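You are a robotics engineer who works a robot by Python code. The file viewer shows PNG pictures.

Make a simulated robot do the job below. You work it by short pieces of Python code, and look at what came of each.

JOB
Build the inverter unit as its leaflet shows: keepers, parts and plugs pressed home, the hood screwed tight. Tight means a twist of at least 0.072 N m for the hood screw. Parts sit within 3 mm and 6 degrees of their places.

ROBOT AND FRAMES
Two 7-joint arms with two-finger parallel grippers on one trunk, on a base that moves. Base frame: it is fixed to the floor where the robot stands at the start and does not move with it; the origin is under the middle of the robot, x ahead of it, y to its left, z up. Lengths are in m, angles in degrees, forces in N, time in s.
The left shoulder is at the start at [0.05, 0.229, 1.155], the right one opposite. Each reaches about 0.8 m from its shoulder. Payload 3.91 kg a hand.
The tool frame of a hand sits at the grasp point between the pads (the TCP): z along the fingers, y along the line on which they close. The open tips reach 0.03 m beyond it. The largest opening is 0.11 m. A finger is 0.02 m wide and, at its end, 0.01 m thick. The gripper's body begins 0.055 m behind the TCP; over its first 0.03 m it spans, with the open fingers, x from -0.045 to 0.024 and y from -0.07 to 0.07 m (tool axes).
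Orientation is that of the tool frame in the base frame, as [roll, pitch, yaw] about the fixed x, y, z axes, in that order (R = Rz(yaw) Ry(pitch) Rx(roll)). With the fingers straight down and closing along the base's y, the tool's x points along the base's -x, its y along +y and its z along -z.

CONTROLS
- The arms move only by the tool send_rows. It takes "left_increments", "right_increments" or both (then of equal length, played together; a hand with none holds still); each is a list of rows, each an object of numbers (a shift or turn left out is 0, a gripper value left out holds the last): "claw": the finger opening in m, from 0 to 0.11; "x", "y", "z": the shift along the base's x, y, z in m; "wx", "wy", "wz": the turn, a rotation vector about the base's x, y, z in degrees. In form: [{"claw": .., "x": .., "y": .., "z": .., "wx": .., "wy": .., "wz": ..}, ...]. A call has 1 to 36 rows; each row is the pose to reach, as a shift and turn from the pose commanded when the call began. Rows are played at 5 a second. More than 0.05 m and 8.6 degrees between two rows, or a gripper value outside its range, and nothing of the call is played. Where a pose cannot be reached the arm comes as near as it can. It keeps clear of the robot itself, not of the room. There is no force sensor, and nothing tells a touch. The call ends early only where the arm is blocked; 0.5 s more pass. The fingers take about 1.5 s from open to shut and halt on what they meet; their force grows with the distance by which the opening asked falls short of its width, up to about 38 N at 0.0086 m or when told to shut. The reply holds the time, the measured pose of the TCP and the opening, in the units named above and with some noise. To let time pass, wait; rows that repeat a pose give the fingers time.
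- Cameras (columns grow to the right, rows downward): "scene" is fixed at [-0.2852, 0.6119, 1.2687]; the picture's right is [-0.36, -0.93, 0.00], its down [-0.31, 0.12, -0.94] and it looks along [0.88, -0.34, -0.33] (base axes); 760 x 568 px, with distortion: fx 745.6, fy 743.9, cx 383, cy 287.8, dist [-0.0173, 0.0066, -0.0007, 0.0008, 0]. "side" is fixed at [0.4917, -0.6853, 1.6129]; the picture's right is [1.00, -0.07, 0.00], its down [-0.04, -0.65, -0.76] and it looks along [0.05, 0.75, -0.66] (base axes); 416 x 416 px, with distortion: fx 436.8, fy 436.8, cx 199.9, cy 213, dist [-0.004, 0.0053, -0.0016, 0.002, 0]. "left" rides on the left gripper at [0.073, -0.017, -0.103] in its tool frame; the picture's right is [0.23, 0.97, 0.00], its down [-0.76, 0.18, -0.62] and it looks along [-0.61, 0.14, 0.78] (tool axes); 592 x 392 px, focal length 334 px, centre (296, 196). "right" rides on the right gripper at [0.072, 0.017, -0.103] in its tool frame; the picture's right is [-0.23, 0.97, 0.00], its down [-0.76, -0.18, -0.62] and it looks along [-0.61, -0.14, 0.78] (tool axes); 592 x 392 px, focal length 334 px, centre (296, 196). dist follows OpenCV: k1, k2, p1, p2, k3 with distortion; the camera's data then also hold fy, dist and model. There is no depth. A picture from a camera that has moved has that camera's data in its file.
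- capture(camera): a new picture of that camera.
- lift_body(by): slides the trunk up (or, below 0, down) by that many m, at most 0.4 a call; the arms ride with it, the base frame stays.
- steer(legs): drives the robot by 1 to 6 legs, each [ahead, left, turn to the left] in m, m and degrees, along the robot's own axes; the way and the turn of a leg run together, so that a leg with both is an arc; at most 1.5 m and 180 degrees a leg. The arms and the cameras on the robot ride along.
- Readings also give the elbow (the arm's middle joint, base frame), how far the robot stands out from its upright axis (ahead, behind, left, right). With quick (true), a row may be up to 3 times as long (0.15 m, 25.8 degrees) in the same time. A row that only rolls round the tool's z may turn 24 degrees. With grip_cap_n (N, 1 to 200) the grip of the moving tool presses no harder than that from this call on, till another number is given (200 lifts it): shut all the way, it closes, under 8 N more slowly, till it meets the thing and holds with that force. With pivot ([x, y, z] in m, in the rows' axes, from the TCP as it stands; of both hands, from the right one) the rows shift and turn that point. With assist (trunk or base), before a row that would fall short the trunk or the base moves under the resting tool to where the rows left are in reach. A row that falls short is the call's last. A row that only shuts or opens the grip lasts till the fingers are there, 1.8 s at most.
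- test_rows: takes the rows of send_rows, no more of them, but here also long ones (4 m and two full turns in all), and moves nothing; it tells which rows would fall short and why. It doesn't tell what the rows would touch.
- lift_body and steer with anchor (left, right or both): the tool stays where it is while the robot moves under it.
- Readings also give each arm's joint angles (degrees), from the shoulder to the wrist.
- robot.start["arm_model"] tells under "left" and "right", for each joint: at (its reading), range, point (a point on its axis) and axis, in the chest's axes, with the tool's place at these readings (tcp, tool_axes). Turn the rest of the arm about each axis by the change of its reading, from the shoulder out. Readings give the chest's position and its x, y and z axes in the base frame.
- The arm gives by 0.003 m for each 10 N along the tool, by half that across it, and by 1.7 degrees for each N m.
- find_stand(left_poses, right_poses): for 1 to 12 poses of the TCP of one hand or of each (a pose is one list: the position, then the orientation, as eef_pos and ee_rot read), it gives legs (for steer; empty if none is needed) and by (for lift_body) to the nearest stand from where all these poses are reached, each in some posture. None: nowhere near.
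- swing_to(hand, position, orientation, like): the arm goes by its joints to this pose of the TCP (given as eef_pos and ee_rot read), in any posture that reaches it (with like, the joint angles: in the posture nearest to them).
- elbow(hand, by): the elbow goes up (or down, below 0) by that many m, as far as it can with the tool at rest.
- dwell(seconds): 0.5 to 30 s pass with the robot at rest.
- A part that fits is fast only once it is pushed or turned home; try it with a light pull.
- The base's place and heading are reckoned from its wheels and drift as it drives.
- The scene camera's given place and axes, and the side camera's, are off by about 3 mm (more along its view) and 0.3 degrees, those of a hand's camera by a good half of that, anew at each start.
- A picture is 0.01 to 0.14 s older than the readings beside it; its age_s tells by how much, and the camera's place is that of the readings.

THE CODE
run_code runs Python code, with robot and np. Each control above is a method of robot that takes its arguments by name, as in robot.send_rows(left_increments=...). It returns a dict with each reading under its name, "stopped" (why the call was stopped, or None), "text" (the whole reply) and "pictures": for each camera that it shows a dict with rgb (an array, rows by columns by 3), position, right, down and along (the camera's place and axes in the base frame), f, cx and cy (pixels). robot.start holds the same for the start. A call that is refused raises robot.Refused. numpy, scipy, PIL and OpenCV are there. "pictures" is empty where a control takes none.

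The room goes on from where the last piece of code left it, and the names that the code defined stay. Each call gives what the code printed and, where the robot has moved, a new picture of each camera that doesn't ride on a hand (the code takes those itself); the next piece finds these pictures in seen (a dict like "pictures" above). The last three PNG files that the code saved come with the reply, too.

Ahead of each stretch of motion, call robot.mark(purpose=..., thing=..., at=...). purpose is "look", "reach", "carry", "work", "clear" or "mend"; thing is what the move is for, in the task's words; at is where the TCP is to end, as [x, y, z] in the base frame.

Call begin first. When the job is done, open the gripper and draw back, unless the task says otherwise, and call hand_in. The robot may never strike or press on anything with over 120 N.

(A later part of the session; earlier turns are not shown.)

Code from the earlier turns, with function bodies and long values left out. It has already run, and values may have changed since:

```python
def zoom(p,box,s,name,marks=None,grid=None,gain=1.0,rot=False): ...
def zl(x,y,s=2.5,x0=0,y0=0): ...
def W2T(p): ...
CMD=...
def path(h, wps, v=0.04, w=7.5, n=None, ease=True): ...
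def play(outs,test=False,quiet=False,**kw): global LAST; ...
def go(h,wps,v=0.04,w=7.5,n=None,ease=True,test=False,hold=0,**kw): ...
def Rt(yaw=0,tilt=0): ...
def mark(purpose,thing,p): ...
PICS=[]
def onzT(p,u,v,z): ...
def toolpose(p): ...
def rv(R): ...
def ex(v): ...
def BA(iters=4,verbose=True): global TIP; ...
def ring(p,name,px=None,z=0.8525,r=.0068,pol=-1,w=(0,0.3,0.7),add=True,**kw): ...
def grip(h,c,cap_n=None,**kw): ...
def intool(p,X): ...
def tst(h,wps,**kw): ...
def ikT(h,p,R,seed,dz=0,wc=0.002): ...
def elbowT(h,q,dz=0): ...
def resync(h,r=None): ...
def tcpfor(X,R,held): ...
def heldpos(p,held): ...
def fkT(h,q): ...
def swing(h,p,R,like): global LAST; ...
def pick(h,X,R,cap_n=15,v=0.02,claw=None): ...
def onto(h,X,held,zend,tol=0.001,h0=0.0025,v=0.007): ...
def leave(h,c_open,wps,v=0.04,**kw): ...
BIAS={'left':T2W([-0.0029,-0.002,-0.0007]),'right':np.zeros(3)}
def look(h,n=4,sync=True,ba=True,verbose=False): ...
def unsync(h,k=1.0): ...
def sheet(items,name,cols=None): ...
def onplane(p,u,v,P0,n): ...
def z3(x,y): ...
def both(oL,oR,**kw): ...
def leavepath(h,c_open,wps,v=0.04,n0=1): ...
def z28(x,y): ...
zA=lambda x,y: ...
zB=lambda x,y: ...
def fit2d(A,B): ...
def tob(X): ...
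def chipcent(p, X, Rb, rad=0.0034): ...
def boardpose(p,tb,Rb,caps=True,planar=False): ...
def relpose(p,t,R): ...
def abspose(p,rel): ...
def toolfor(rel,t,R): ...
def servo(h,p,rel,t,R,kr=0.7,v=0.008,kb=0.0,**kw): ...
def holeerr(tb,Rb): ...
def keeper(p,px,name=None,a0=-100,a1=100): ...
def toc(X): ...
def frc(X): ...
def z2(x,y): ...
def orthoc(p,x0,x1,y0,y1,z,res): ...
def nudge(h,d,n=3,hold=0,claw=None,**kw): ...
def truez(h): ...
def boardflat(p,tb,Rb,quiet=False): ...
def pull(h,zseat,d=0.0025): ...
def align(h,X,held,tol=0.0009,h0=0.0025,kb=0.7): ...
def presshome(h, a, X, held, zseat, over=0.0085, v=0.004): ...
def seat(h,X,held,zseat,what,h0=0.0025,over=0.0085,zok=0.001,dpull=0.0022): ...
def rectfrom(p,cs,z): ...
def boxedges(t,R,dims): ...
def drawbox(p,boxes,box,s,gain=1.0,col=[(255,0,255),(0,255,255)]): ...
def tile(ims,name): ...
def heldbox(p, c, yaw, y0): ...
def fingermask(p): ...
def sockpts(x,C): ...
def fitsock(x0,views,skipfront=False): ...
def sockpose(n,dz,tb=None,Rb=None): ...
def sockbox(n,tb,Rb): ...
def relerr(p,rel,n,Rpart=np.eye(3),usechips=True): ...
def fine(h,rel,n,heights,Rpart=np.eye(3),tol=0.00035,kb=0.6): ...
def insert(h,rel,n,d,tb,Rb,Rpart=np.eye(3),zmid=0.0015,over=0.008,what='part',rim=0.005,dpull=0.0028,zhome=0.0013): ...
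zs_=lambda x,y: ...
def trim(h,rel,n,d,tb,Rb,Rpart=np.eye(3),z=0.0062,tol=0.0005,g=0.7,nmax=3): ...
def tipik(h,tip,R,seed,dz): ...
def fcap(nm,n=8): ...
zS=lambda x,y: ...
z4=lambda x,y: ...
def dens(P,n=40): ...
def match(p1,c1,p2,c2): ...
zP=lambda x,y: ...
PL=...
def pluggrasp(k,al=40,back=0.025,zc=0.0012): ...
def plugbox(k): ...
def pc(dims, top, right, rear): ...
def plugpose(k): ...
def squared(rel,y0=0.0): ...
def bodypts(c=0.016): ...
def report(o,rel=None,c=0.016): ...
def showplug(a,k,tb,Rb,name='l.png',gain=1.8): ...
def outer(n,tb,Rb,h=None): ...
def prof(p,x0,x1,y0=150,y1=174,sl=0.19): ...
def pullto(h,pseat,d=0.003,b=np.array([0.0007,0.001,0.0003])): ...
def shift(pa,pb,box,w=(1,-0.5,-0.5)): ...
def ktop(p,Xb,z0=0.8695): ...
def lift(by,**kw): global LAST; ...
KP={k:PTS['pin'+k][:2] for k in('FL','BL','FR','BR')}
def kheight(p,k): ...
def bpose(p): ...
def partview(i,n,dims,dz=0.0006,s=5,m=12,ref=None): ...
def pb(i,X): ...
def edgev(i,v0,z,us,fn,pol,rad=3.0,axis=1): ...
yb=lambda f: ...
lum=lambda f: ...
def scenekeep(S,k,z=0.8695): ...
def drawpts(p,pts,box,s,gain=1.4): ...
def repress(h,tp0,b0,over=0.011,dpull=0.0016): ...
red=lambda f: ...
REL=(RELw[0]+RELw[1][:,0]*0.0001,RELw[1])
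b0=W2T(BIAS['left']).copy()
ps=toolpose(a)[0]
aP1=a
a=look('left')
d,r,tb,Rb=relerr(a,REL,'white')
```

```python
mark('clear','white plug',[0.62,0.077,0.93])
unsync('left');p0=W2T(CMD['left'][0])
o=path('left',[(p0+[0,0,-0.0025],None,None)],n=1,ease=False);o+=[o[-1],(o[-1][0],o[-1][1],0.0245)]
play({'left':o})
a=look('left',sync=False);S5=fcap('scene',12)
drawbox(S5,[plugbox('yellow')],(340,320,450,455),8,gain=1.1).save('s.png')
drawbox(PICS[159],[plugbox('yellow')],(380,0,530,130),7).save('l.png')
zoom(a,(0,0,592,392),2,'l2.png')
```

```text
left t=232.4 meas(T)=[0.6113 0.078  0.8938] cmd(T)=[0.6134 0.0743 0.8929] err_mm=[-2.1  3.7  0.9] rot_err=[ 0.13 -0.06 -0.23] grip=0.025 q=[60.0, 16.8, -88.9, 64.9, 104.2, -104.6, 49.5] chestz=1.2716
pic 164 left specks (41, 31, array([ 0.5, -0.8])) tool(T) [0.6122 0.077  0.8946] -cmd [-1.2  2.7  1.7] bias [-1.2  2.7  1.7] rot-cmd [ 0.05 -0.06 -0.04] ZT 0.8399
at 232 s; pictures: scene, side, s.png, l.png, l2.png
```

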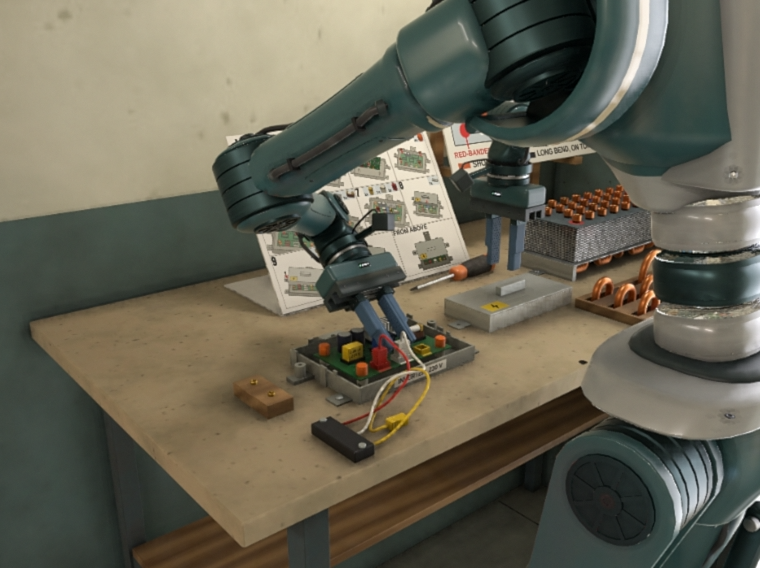

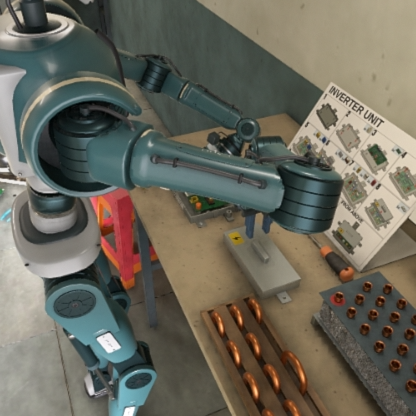

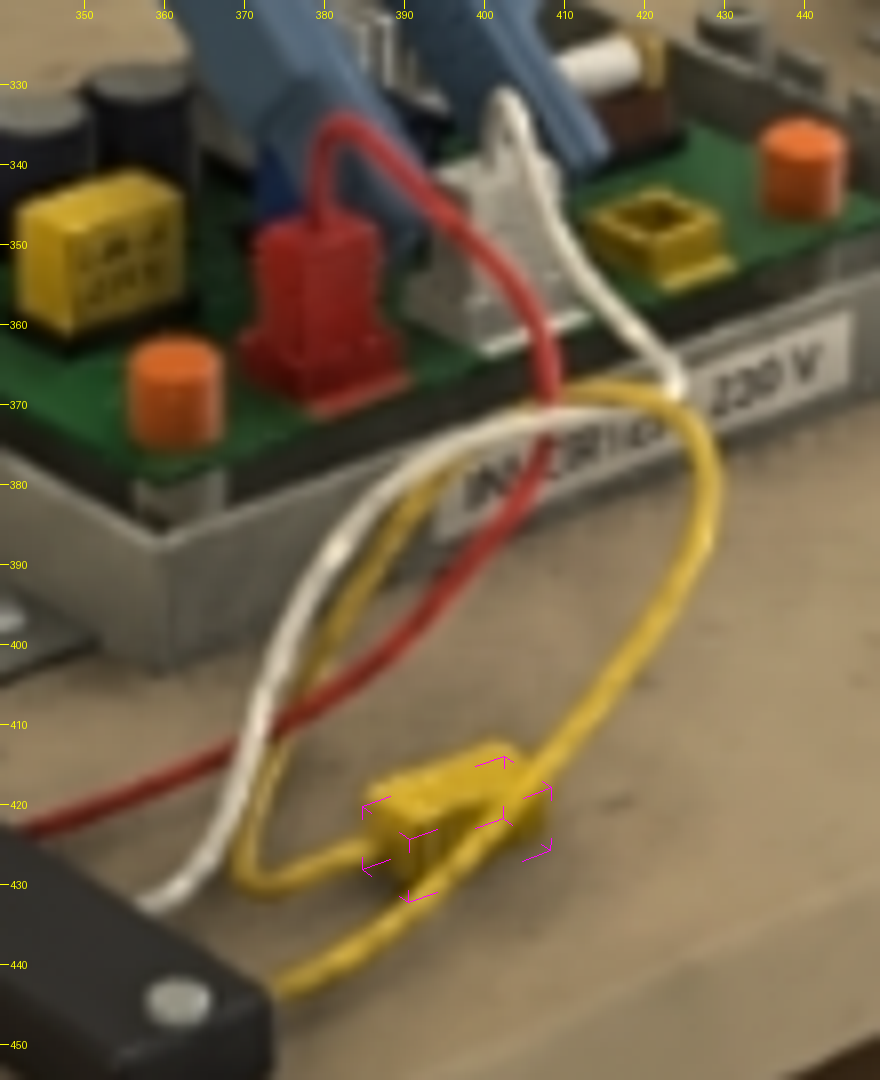

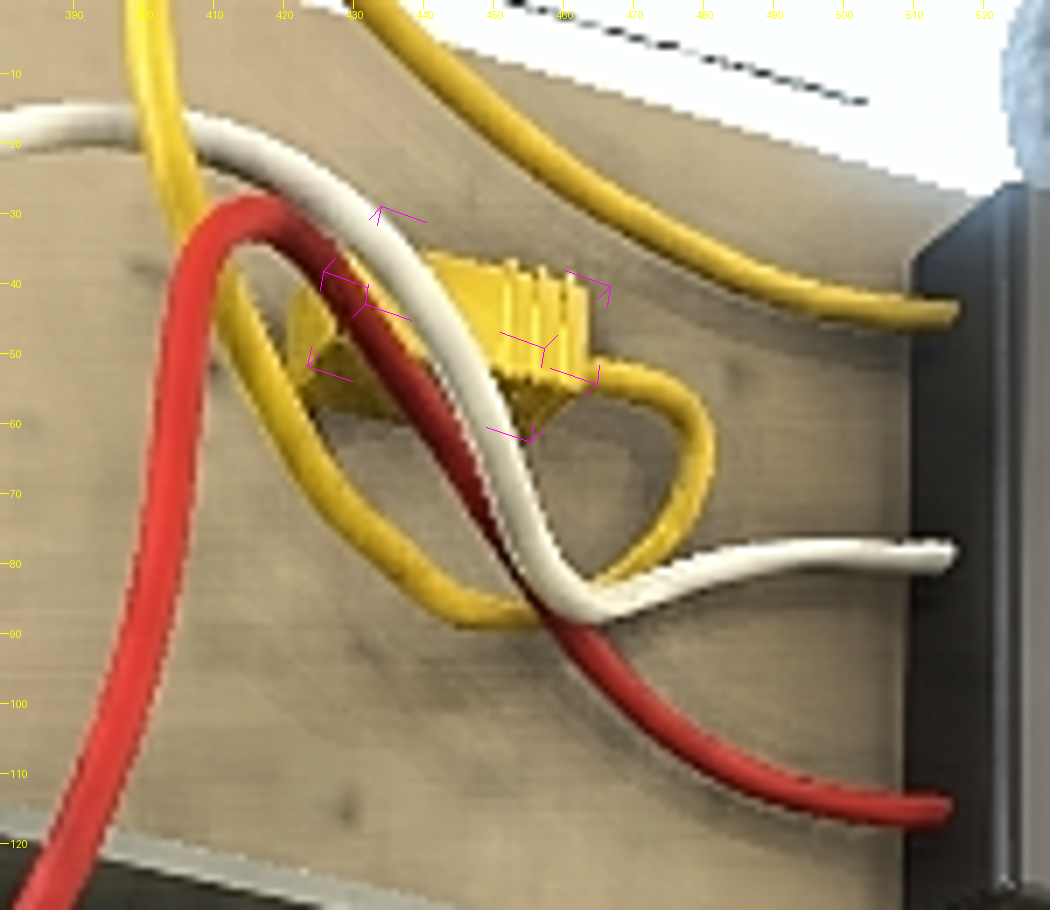

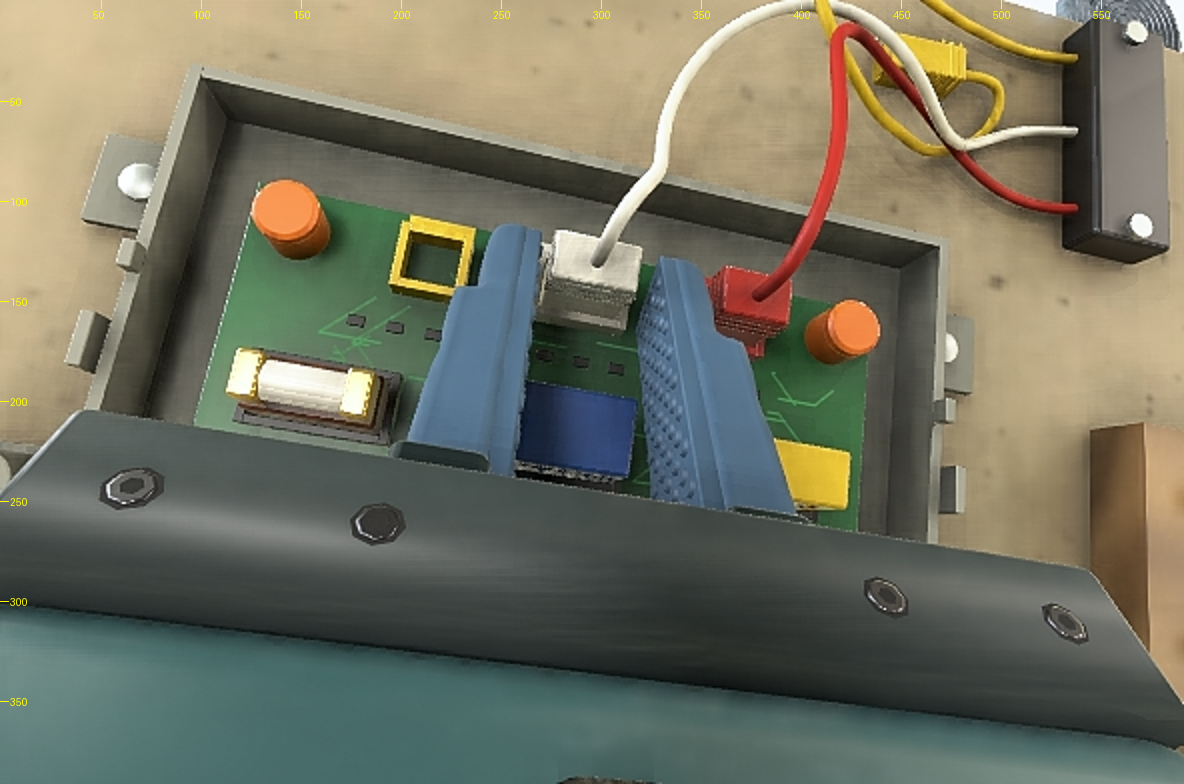

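```python
aY=a;zoom(aY,(390,0,550,120),7,'l.png')
D5=fcap('side',12);zoom(D5,(125,165,185,225),14,'d.png',gain=1.2)
```

```text
at 232 s; pictures: l.png, d.png
```

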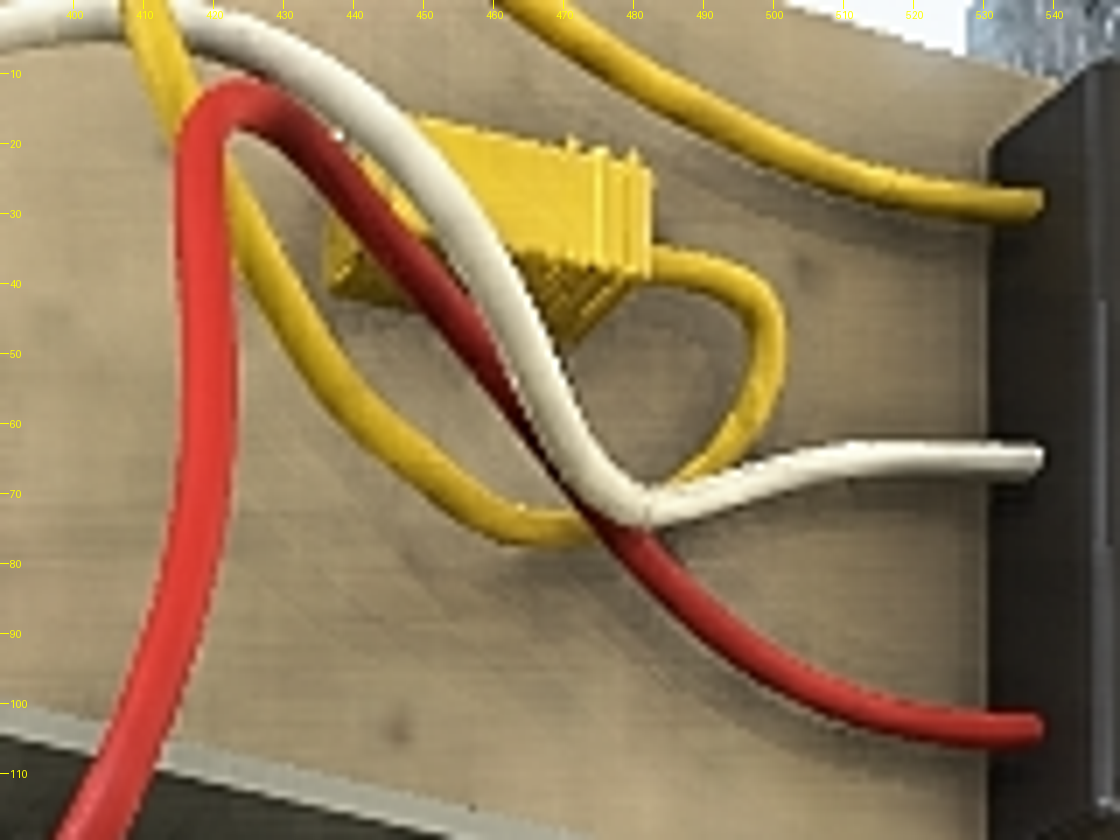

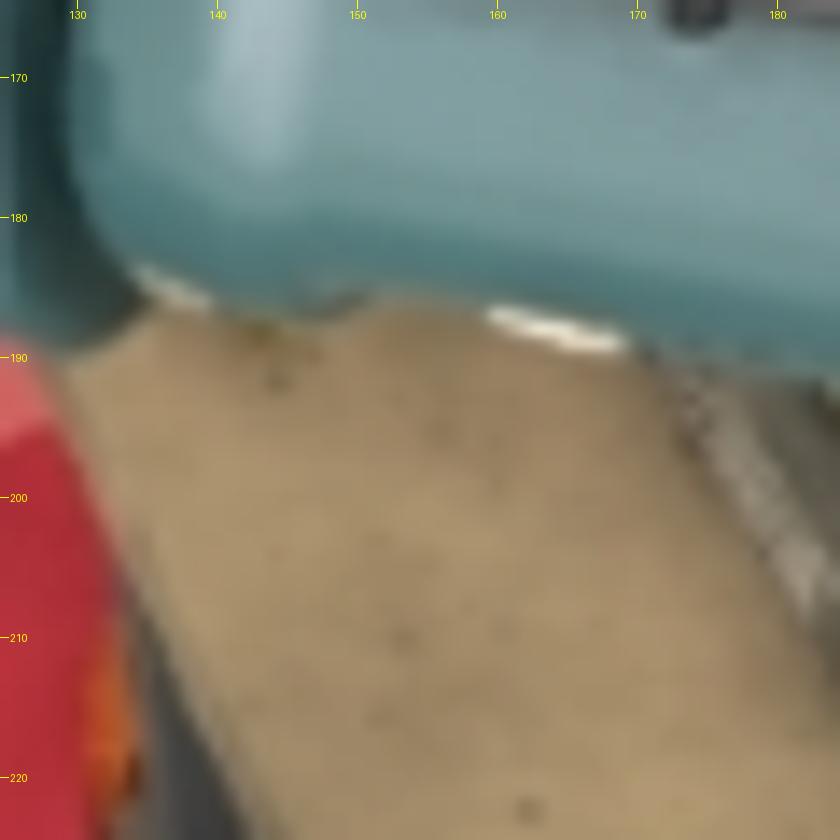

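```python
h7=lambda L:[zl(x,y,7,390,0) for x,y in L];s8=lambda L:[zl(x,y,8,340,320) for x,y in L]
wH=h7([(1040,458),(880,455),(770,478),(645,507),(585,470),(530,360),(470,230),(380,125),(260,45),(130,15),(0,30)])+[zl(740,25,2),zl(690,80,2),zl(665,140,2)]
wS=s8([(135,905),(190,885),(230,830),(252,750),(280,650),(335,552),(410,465),(500,425),(600,410),(660,405),(675,380),(630,328),(580,265)])
rH=h7([(1040,728),(900,712),(780,660),(650,550),(560,460),(440,290),(320,150),(240,102),(200,150),(205,350),(190,560),(100,820)])
rS=s8([(20,830),(150,785),(280,725),(400,645),(490,540),(540,450),(548,370),(515,290),(440,210)])
yH=h7([(650,262),(730,275),(770,340),(735,440),(660,495),(540,528),(450,490),(330,385),(235,220),(150,20)])
yS=s8([(365,852),(310,872),(262,888),(242,860),(270,780),(320,670),(375,560),(440,470),(530,405),(620,392)])
for nm,(A_,B_) in dict(white=(wH,wS),red=(rH,rS),yellow=(yH,yS)).items():
    X=match(aY,A_,S5,B_);print(nm);print((X[::2]*1000).round(0).astype(int).tolist())
print(onzT(aY,*zl(652,172,7,390,0),0.850),onzT(aY,*zl(652,275,7,390,0),0.850),onzT(aY,*zl(570,345,7,390,0),0.840),onzT(aY,*zl(328,297,7,390,0),0.840))
print([onzT(S5,*zl(x,y,8,340,320),0.850) for x,y in((368,788),(497,740),(545,770),(410,825))])
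```

```text
white
[[495, 232, 848, 5], [495, 222, 844, 0], [499, 209, 842, 0], [516, 186, 855, 1], [522, 167, 869, 0], [520, 155, 879, 0], [517, 146, 883, 0], [513, 137, 885, 0], [510, 128, 884, 0], [509, 119, 882, 0], [512, 111, 879, 0], [517, 103, 878, 0], [527, 97, 878, 0], [536, 93, 876, 0], [548, 90, 879, 0]]
red
[[523, 232, 848, 6], [522, 222, 844, 0], [520, 210, 844, 0], [517, 198, 847, 0], [513, 186, 850, 0], [510, 174, 855, 0], [507, 163, 861, 0], [508, 151, 870, 0], [510, 138, 878, 0], [527, 123, 892, 0], [542, 121, 898, 0], [552, 121, 900, 1], [559, 122, 898, 6], [566, 122, 896, 11], [573, 121, 894, 14]]
yellow
[[483, 193, 846, 1], [483, 200, 847, 0], [487, 207, 844, 0], [493, 207, 842, 0], [502, 200, 843, 0], [508, 192, 844, 0], [514, 182, 848, 0], [520, 169, 856, 0], [524, 158, 864, 0], [525, 148, 870, 0], [525, 141, 875, 0], [523, 136, 879, 0], [521, 131, 882, 0], [517, 127, 883, 0], [513, 124, 884, 0]]
[0.4776 0.1893 0.85  ] [0.4883 0.1896 0.85  ] [0.4889 0.1889 0.84  ] [0.4904 0.1638 0.84  ]
[array([0.4916, 0.1864, 0.85  ]), array([0.4902, 0.1631, 0.85  ]), array([0.4792, 0.1638, 0.85  ]), array([0.4798, 0.1888, 0.85  ])]
at 232 s; pictures: none, as the robot has not moved
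```

```python
PL['yellow']=dict(c=[0.4837,0.1765],psi=-87.5,dims=(0.0101,0.0112,0.025),z=0.8451)
G,Rg=pluggrasp('yellow',back=0.0245,zc=0.0012);print(G)
p0=W2T(CMD['left'][0])
o1=path('left',[(p0+[0.012,-0.0005,0.016],None,None),(p0+[0.014,0.0,0.04],Rt(-4,-46),None)],v=0.025)
cs=[x.copy() if hasattr(x,'copy') else x for x in CMD['left']];CMD['left']=list(o1[-1])
o2=path('left',[([0.60,0.095,0.955],Rt(-20,-30),0.022),([0.545,0.15,0.958],Rt(-55,2),0.02),(G+[0.004,0.004,0.055],Rt(-84,35),0.019),(G+[0,0,0.028],Rg,0.019)],v=0.035)
CMD['left']=cs
report(o1+o2,c=0.022);play({'left':o1+o2},test=True)
```

```text
[0.4827 0.2001 0.8705]
tcp [0.621 0.074 0.9  ] body [0.692 0.018 0.901] tips [0.604 0.053 0.873] cam [0.654 0.043 1.008]
tcp [0.627 0.074 0.922] body [0.7   0.126 0.926] tips [0.613 0.096 0.895] cam [0.656 0.07  1.032]
tcp [0.627 0.074 0.933] body [0.694 0.014 0.939] tips [0.612 0.064 0.905] cam [0.651 0.042 1.043]
tcp [0.625 0.076 0.936] body [0.7   0.124 0.943] tips [0.613 0.098 0.907] cam [0.647 0.071 1.046]
tcp [0.617 0.082 0.944] body [0.695 0.124 0.957] tips [0.609 0.104 0.914] cam [0.631 0.077 1.056]
tcp [0.609 0.088 0.951] body [0.689 0.124 0.97 ] tips [0.605 0.11  0.921] cam [0.613 0.085 1.064]
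tcp [0.6   0.095 0.955] body [0.682 0.124 0.98 ] tips [0.601 0.117 0.924] cam [0.595 0.093 1.068]
tcp [0.592 0.102 0.956] body [0.674 0.125 0.985] tips [0.597 0.122 0.924] cam [0.58  0.107 1.068]
tcp [0.585 0.109 0.956] body [0.666 0.127 0.99 ] tips [0.593 0.127 0.924] cam [0.565 0.121 1.067]
tcp [0.577 0.117 0.957] body [0.657 0.13  0.995] tips [0.589 0.133 0.925] cam [0.552 0.137 1.065]
tcp [0.569 0.125 0.957] body [0.648 0.133 1.   ] tips [0.584 0.138 0.925] cam [0.539 0.153 1.063]
tcp [0.561 0.134 0.958] body [0.638 0.137 1.005] tips [0.58  0.143 0.926] cam [0.527 0.169 1.06 ]
tcp [0.553 0.142 0.958] body [0.626 0.142 1.01 ] tips [0.574 0.148 0.927] cam [0.516 0.185 1.055]
tcp [0.545 0.15  0.958] body [0.575 0.203 1.012] tips [0.557 0.17  0.928] cam [0.489 0.225 1.049]
tcp [0.535 0.16  0.957] body [0.568 0.215 1.008] tips [0.55  0.175 0.926] cam [0.484 0.246 1.04 ]
tcp [0.525 0.171 0.955] body [0.561 0.227 1.002] tips [0.542 0.182 0.923] cam [0.478 0.267 1.028]
tcp [0.515 0.182 0.951] body [0.554 0.239 0.994] tips [0.533 0.189 0.919] cam [0.473 0.288 1.015]
tcp [0.505 0.192 0.945] body [0.547 0.25  0.985] tips [0.525 0.195 0.913] cam [0.47  0.306 0.998]
tcp [0.496 0.2   0.938] body [0.541 0.257 0.974] tips [0.517 0.199 0.906] cam [0.468 0.32  0.98 ]
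tcp [0.489 0.204 0.929] body [0.537 0.261 0.962] tips [0.51  0.199 0.898] cam [0.469 0.329 0.96 ]
tcp [0.484 0.202 0.91 ] body [0.535 0.259 0.939] tips [0.506 0.193 0.881] cam [0.472 0.33  0.93 ]
tcp [0.483 0.2   0.898] body [0.425 0.251 0.925] tips [0.472 0.188 0.869] cam [0.446 0.328 0.914]
every row is in reach
at 232 s; pictures: scene, side
```

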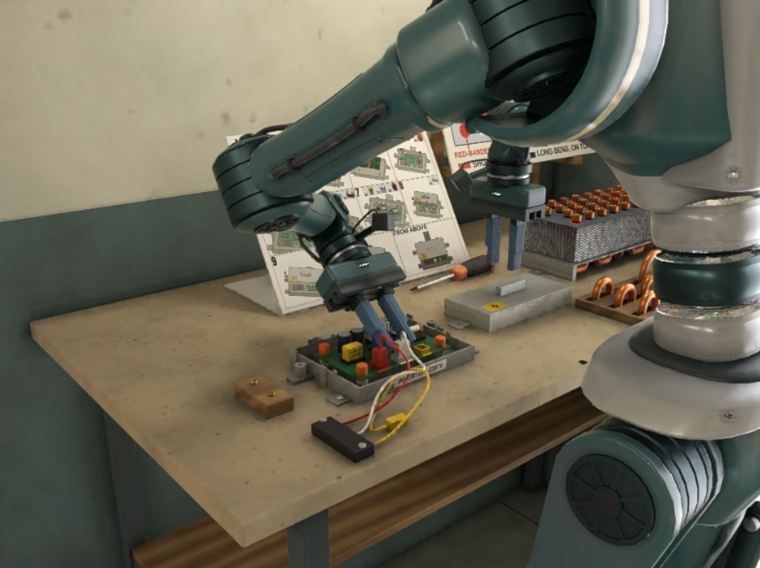

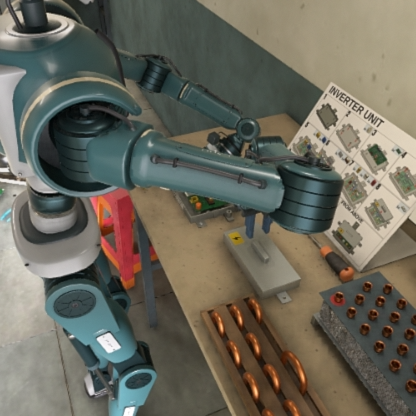

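```python
play({'left':o1},quiet=True)
aQ=look('left',sync=False);zoom(aQ,(0,0,592,392),2,'l2.png')
mark('reach','yellow plug',G)
play({'left':o2})
a=look('left')
drawbox(a,[plugbox('yellow')],(180,0,420,180),4.5).save('l.png')
```

```text
pic 165 left specks (69, 57, array([0., 0.])) tool(T) [0.6277 0.0745 0.9339] -cmd [0.3 0.2 1. ] bias [0.3 0.2 1. ] rot-cmd [ 0.21 -0.12 -0.17] ZT 0.8399
left t=237.7 meas(T)=[0.4812 0.2012 0.8985] cmd(T)=[0.4827 0.2001 0.8985] err_mm=[-1.5  1.1  0. ] rot_err=[ 0.01 -0.31  0.46] grip=0.0198 q=[54.1, 83.4, -107.9, 128.2, 93.2, -24.0, -65.3] chestz=1.2709
pic 166 left specks (5, 0, array([0., 0.])) tool(T) [0.4818 0.2016 0.8986] -cmd [-0.8  1.5  0.1] bias [-0.8  1.5  0.1] rot-cmd [ 0.07 -0.28  0.39] ZT 0.8399
at 238 s; pictures: scene, side, l2.png, l.png
```

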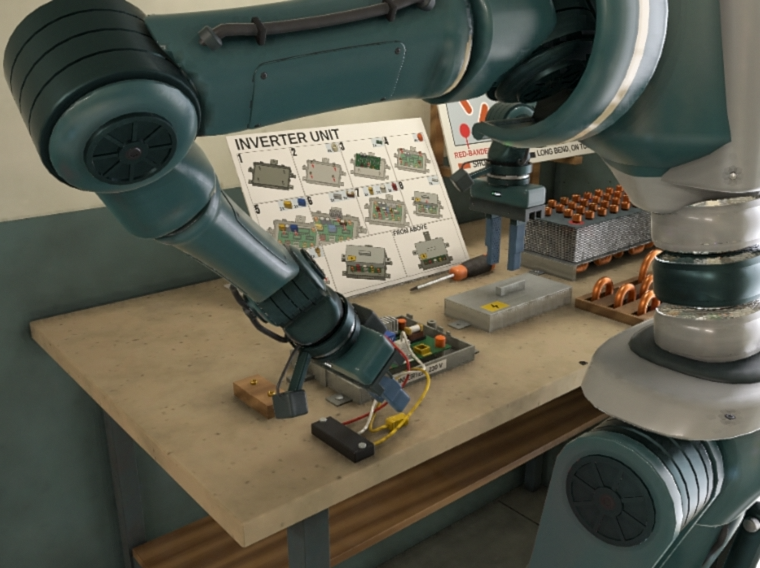

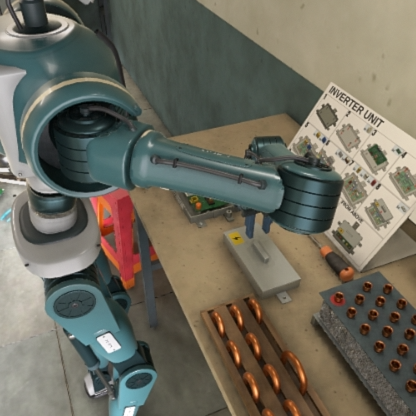

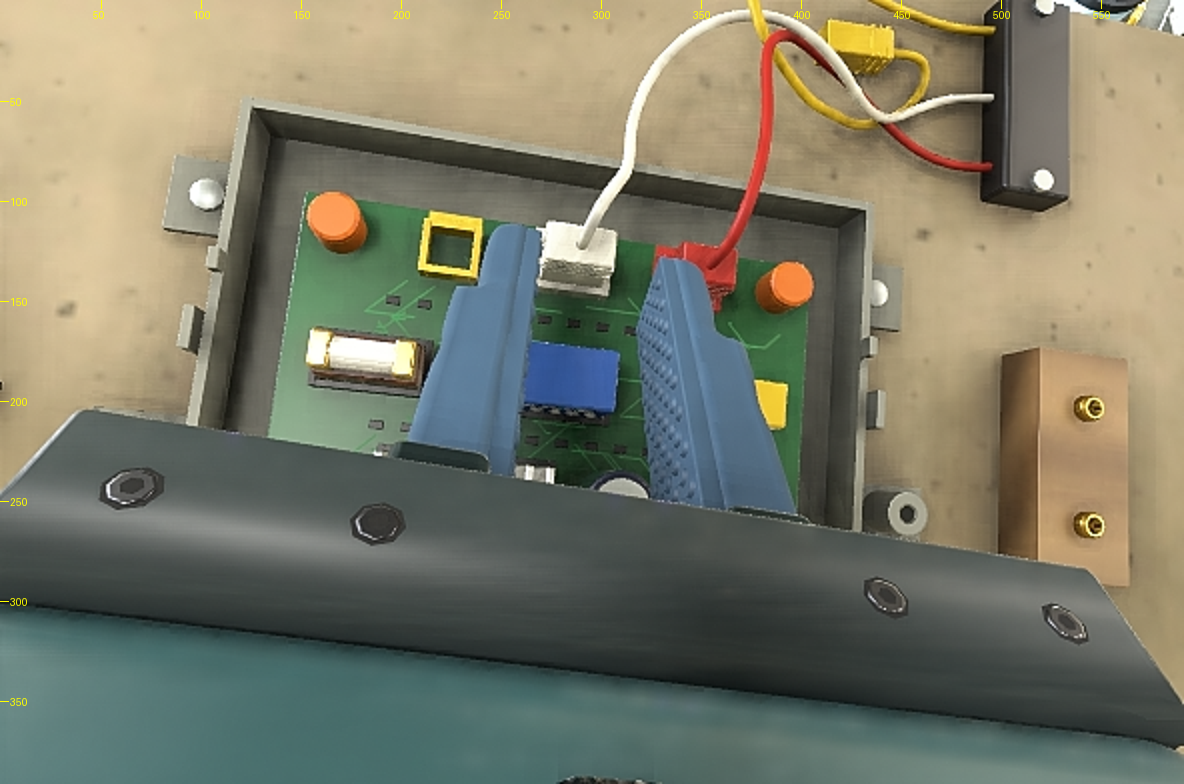

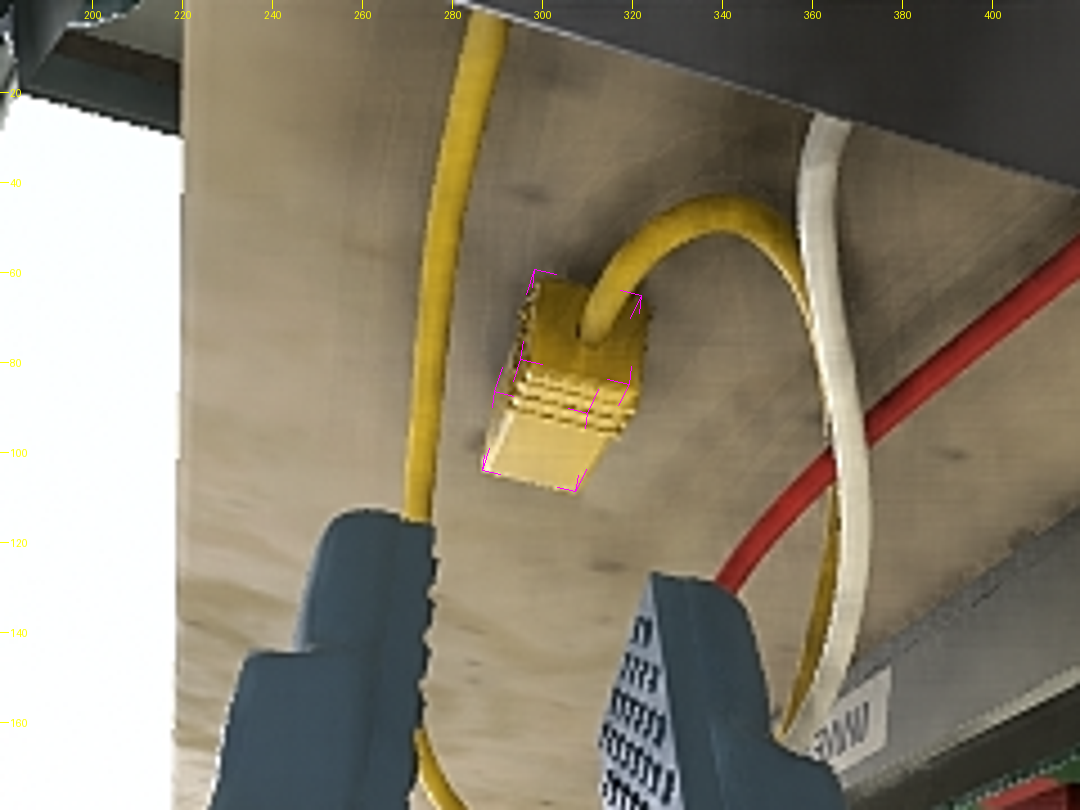

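```python
yF=[zl(x,y,4.5,180,0) for x,y in[(490,15),(455,150),(437,280),(425,400),(418,515),(415,620),(422,740),(455,805)]]
yS2=s8([(275,990),(350,955),(440,880),(520,795),(600,695),(665,610),(703,535),(708,460),(675,410),(600,388)])
X=match(a,yF,S5,yS2);print((X*1000).round(1).tolist())
zoom(a,(0,0,592,392),2,'l.png')
tile([drawbox(a,[plugbox('yellow')],(275,50,335,115),9),drawbox(aQ,[plugbox('yellow')],(400,0,460,50),10)],'l2.png')
```

```text
[[466.1, 224.0, 843.8, 0.1], [466.0, 221.1, 843.8, 0.1], [466.0, 218.3, 844.0, 0.2], [466.0, 214.8, 843.8, 0.2], [466.1, 212.0, 844.2, 0.0], [466.2, 209.3, 844.7, 0.3], [466.4, 206.0, 845.0, 0.1], [466.7, 203.3, 845.8, 0.1], [467.0, 200.6, 846.7, 0.3], [467.3, 197.3, 847.4, 0.1], [467.7, 194.6, 848.5, 0.3], [468.0, 191.3, 849.4, 0.1], [468.5, 188.1, 850.3, 0.0], [468.9, 184.8, 851.4, 0.1], [469.4, 181.5, 852.6, 0.2], [469.9, 178.2, 854.0, 0.1], [470.5, 174.9, 855.4, 0.0], [471.1, 171.6, 856.9, 0.2], [471.8, 167.7, 858.3, 0.2], [472.5, 164.3, 860.0, 0.1], [473.2, 160.3, 861.6, 0.2], [474.0, 156.2, 863.3, 0.3], [475.0, 151.8, 865.0, 0.2], [476.0, 147.4, 866.9, 0.0], [477.1, 143.3, 869.0, 0.2], [478.5, 138.3, 870.9, 0.3], [479.8, 134.2, 873.2, 0.2], [481.3, 131.5, 875.8, 0.3], [483.9, 128.5, 877.9, 0.0], [487.2, 124.9, 879.9, 0.4]]
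at 238 s; pictures: l.png, l2.png
```

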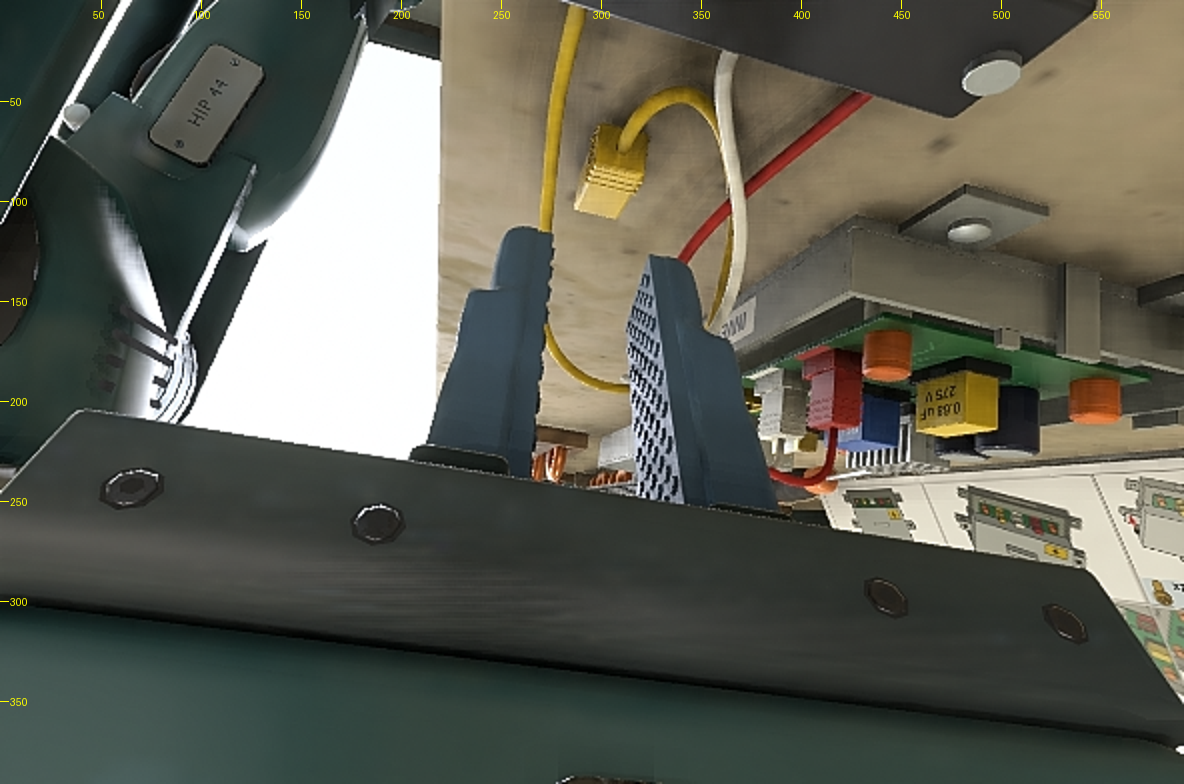

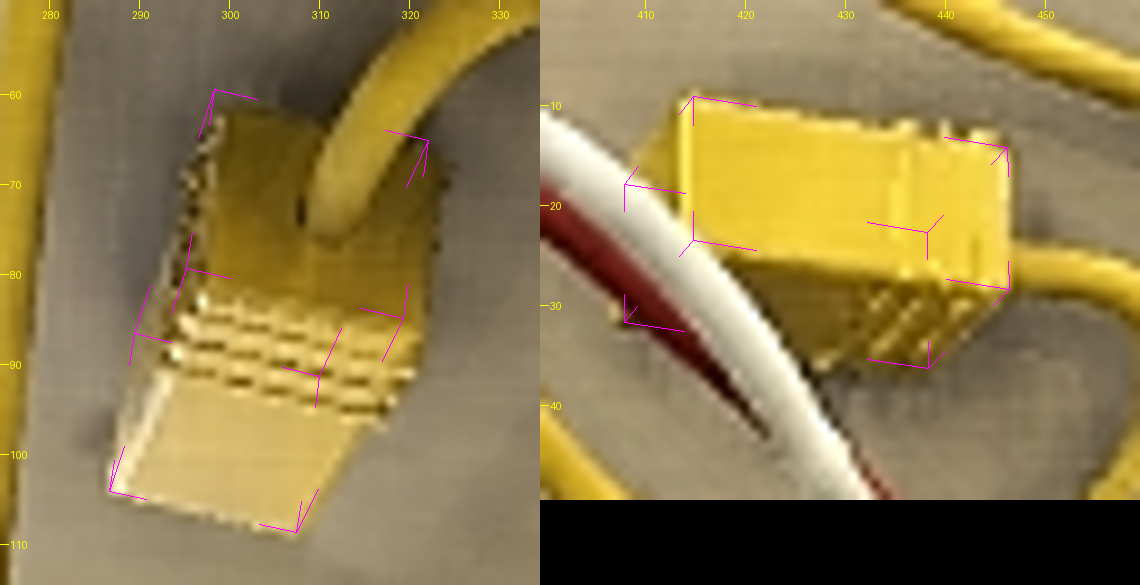

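```python
PL['yellow']=dict(c=[0.4839,0.1762],psi=-89.0,dims=(0.0101,0.0112,0.025),z=0.8451)
G,Rg2=pluggrasp('yellow',back=0.0235,zc=0.0032);print(G)
Rg=Rt(-89.3,40)
go('left',[(G+[0.0016,0,0.012],Rg,0.0158),(G+[0.001,0,0],Rg,0.0158)],v=0.009)
a=look('left')
drawbox(a,[plugbox('yellow')],(210,50,390,200),6).save('l.png')
```

```text
[0.4835 0.1988 0.8725]
left t=239.1 meas(T)=[0.4826 0.1974 0.8755] cmd(T)=[0.4845 0.1988 0.8725] err_mm=[-1.9 -1.4  3. ] rot_err=[ 0.   -0.23 -0.01] grip=0.0158 q=[51.9, 78.9, -108.2, 123.3, 96.0, -22.6, -70.3] chestz=1.2709
pic 167 left specks (0, 0, array([0., 0.])) tool(T) [0.4839 0.198  0.8742] -cmd [-0.6 -0.8  1.7] bias [-1.4  0.7  1.8] rot-cmd [-0.04 -0.23 -0.03] ZT 0.8399
at 239 s; pictures: scene, side, l.png
```

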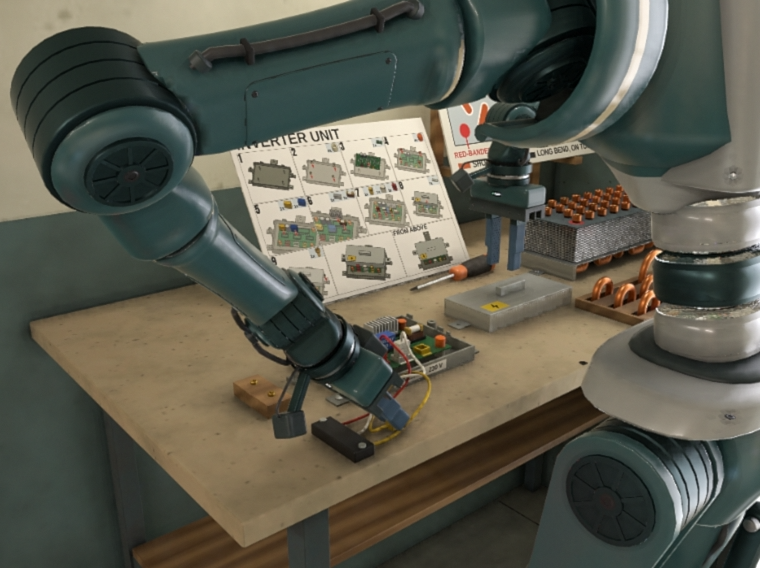

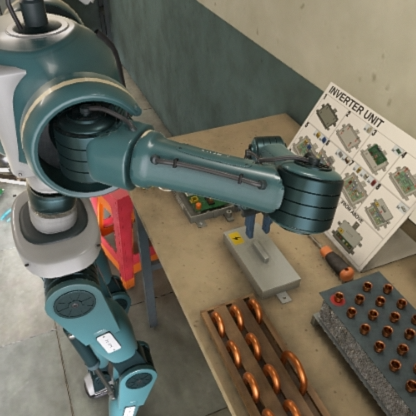

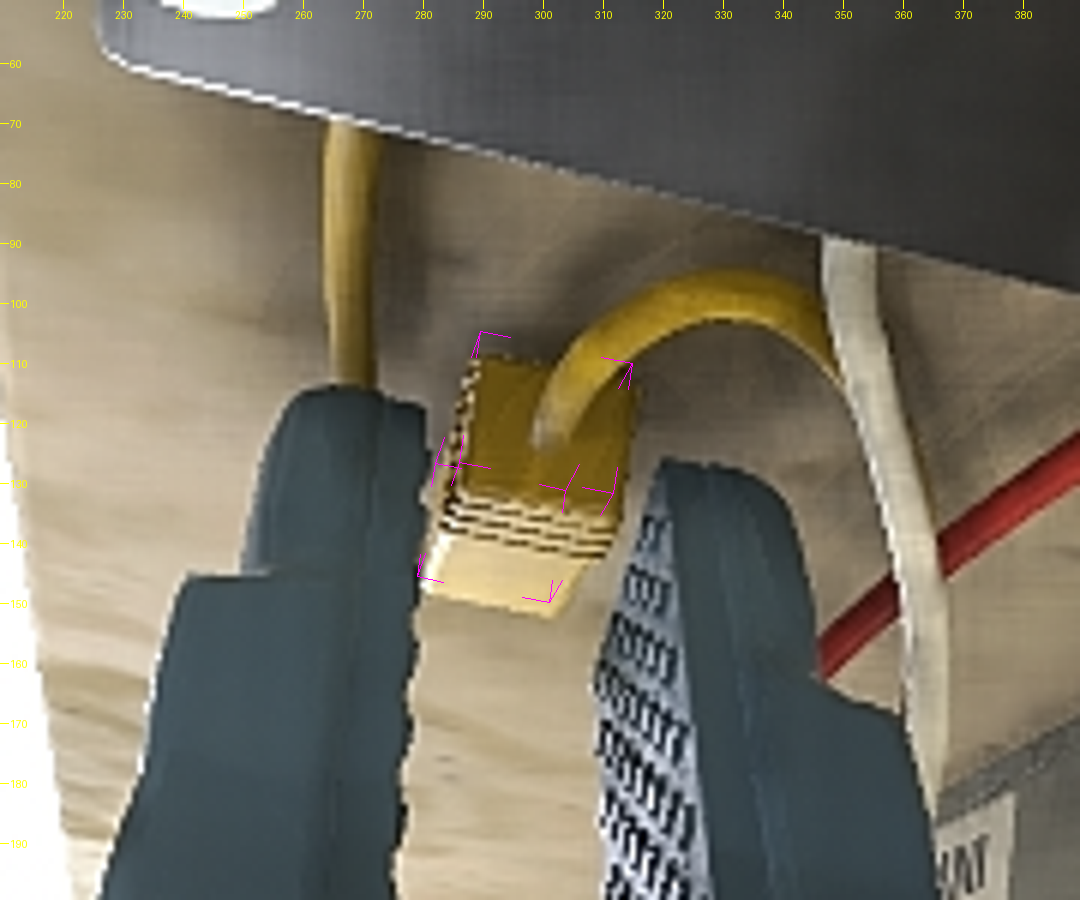

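```python
p0=W2T(CMD['left'][0])
pick('left',p0+[0,0.0003,-0.0006],None,cap_n=38)
a=look('left')
RELy=squared(relpose(a,*plugpose('yellow')),0.0)
print(RELy[0],REL[0])
tile([drawbox(a,[(*abspose(a,RELy),PL['yellow']['dims'])],(270,98,325,165),10),zoom(a,(270,98,325,165),10,'tmp.jpg')],'l.png')
```

```text
left t=239.8 meas(T)=[0.4845 0.1989 0.8731] cmd(T)=[0.4839 0.1983 0.8736] err_mm=[ 0.6  0.6 -0.5] rot_err=[ 0.   -0.23 -0.01] grip=0.0107 q=[51.7, 78.7, -108.1, 122.9, 96.4, -22.6, -70.8] chestz=1.2709
pic 168 left specks (0, 0, array([0., 0.])) tool(T) [0.4852 0.1993 0.8725] -cmd [ 1.2  1.  -1.1] bias [-0.2  1.7  0.8] rot-cmd [-0.03 -0.25 -0.01] ZT 0.8399
[-0.0096  0.      0.0439] [-0.0122 -0.      0.0429]
at 240 s; pictures: scene, side, l.png
```

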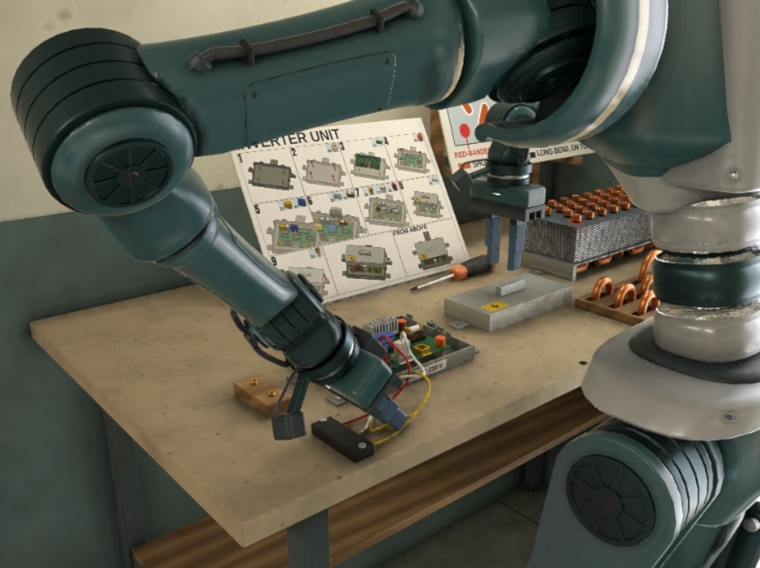

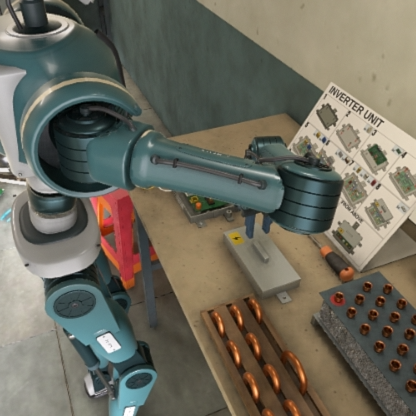

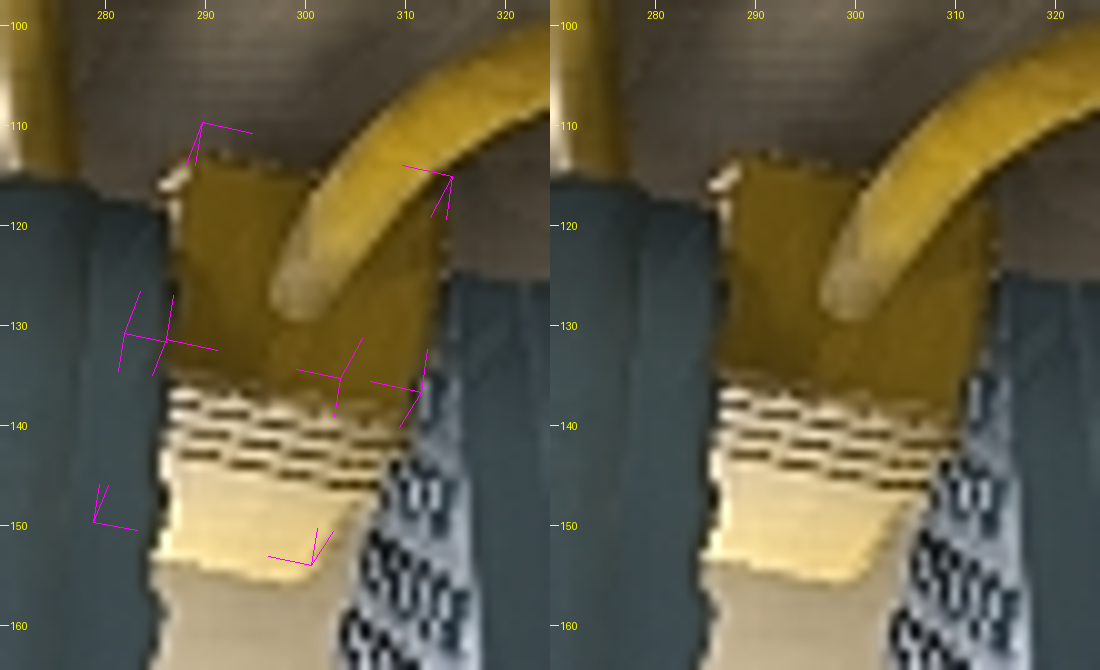

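```python
t_,R_=RELy;R2=R_@ex([0,np.radians(1.4),0]);
# choose the pitch sign that raises the rear
if (R_.T@R2[:,2])[0]<0: R2=R_@ex([0,-np.radians(1.4),0])
REL=(t_+R_[:,0]*0.0007,R2)
drawbox(a,[(*abspose(a,REL),PL['yellow']['dims'])],(270,98,325,165),10).save('l2.png')
tb,Rb=bpose(PICS[160])
tI,RI=toolfor(REL,*sockpose('yellow',0.0145,tb,Rb));tI=tI-[-0.0003,0.0022,0.0012]
unsync('left');p0=W2T(CMD['left'][0])
o=path('left',[(p0+[-0.003,0,0.032],Rt(-88,36),None),([0.492,0.155,0.938],Rt(-72,18),None),([0.540,0.078,0.934],Rt(-42,-12),None),(tI+[-0.006,-0.001,0.011],Rt(-5,-46),None),(tI,RI,None)],v=0.025)
report(o,REL,c=0.011)
print([round(float(np.linalg.norm(W2T(p+R@(REL[0]+REL[1][:,2]*0.033))-[0.466,0.226,0.845])),3) for p,R,_ in o])
play({'left':o},test=True)
```

```text
tcp [0.484 0.198 0.88 ] body [0.538 0.252 0.908] tips [0.5   0.187 0.851] cam [0.479 0.327 0.898] part [0.485 0.162 0.853]
tcp [0.482 0.198 0.901] body [0.536 0.251 0.931] tips [0.498 0.188 0.871] cam [0.475 0.326 0.924] part [0.483 0.164 0.872]
tcp [0.483 0.194 0.915] body [0.533 0.248 0.949] tips [0.499 0.188 0.884] cam [0.468 0.319 0.949] part [0.486 0.162 0.884]
tcp [0.486 0.181 0.928] body [0.532 0.237 0.965] tips [0.501 0.179 0.896] cam [0.462 0.301 0.972] part [0.49  0.153 0.893]
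tcp [0.489 0.166 0.936] body [0.532 0.221 0.978] tips [0.504 0.168 0.904] cam [0.457 0.279 0.991] part [0.495 0.141 0.899]
tcp [0.493 0.152 0.938] body [0.532 0.207 0.983] tips [0.507 0.158 0.906] cam [0.454 0.258 1.003] part [0.5   0.131 0.899]
tcp [0.498 0.139 0.938] body [0.535 0.194 0.985] tips [0.51  0.148 0.906] cam [0.454 0.236 1.012] part [0.505 0.121 0.898]
tcp [0.505 0.125 0.937] body [0.54  0.18  0.987] tips [0.515 0.138 0.906] cam [0.457 0.213 1.02 ] part [0.512 0.111 0.896]
tcp [0.513 0.112 0.937] body [0.546 0.165 0.989] tips [0.521 0.127 0.906] cam [0.462 0.189 1.028] part [0.519 0.101 0.894]
tcp [0.522 0.099 0.936] body [0.596 0.097 0.987] tips [0.539 0.101 0.905] cam [0.487 0.144 1.033] part [0.526 0.091 0.892]
tcp [0.531 0.087 0.935] body [0.607 0.088 0.983] tips [0.546 0.093 0.904] cam [0.497 0.122 1.037] part [0.534 0.083 0.891]
tcp [0.54  0.078 0.934] body [0.618 0.082 0.979] tips [0.553 0.087 0.903] cam [0.508 0.103 1.04 ] part [0.54  0.078 0.89 ]
tcp [0.548 0.071 0.933] body [0.629 0.08  0.972] tips [0.558 0.082 0.901] cam [0.523 0.089 1.041] part [0.546 0.071 0.889]
tcp [0.557 0.063 0.932] body [0.64  0.078 0.965] tips [0.564 0.076 0.9  ] cam [0.538 0.076 1.042] part [0.551 0.065 0.888]
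tcp [0.567 0.056 0.931] body [0.65  0.076 0.958] tips [0.57  0.07  0.899] cam [0.555 0.064 1.043] part [0.557 0.058 0.887]
tcp [0.577 0.049 0.929] body [0.659 0.076 0.951] tips [0.576 0.065 0.897] cam [0.573 0.053 1.042] part [0.564 0.052 0.886]
tcp [0.586 0.044 0.927] body [0.668 0.077 0.944] tips [0.582 0.06  0.896] cam [0.591 0.044 1.039] part [0.57  0.047 0.885]
tcp [0.595 0.04  0.924] body [0.675 0.079 0.936] tips [0.587 0.057 0.894] cam [0.608 0.038 1.036] part [0.576 0.043 0.884]
tcp [0.604 0.038 0.92 ] body [0.681 0.084 0.928] tips [0.592 0.055 0.891] cam [0.626 0.033 1.031] part [0.581 0.04  0.882]
tcp [0.611 0.038 0.912] body [0.684 0.09  0.916] tips [0.597 0.054 0.885] cam [0.64  0.034 1.021] part [0.586 0.039 0.876]
tcp [0.614 0.039 0.907] body [0.685 0.093 0.909] tips [0.598 0.054 0.879] cam [0.645 0.035 1.015] part [0.588 0.039 0.871]
[0.037, 0.045, 0.057, 0.073, 0.088, 0.098, 0.108, 0.119, 0.131, 0.143, 0.154, 0.164, 0.173, 0.183, 0.194, 0.204, 0.213, 0.221, 0.227, 0.231, 0.231]
every row is in reach
at 240 s; pictures: scene, side, l2.png
```

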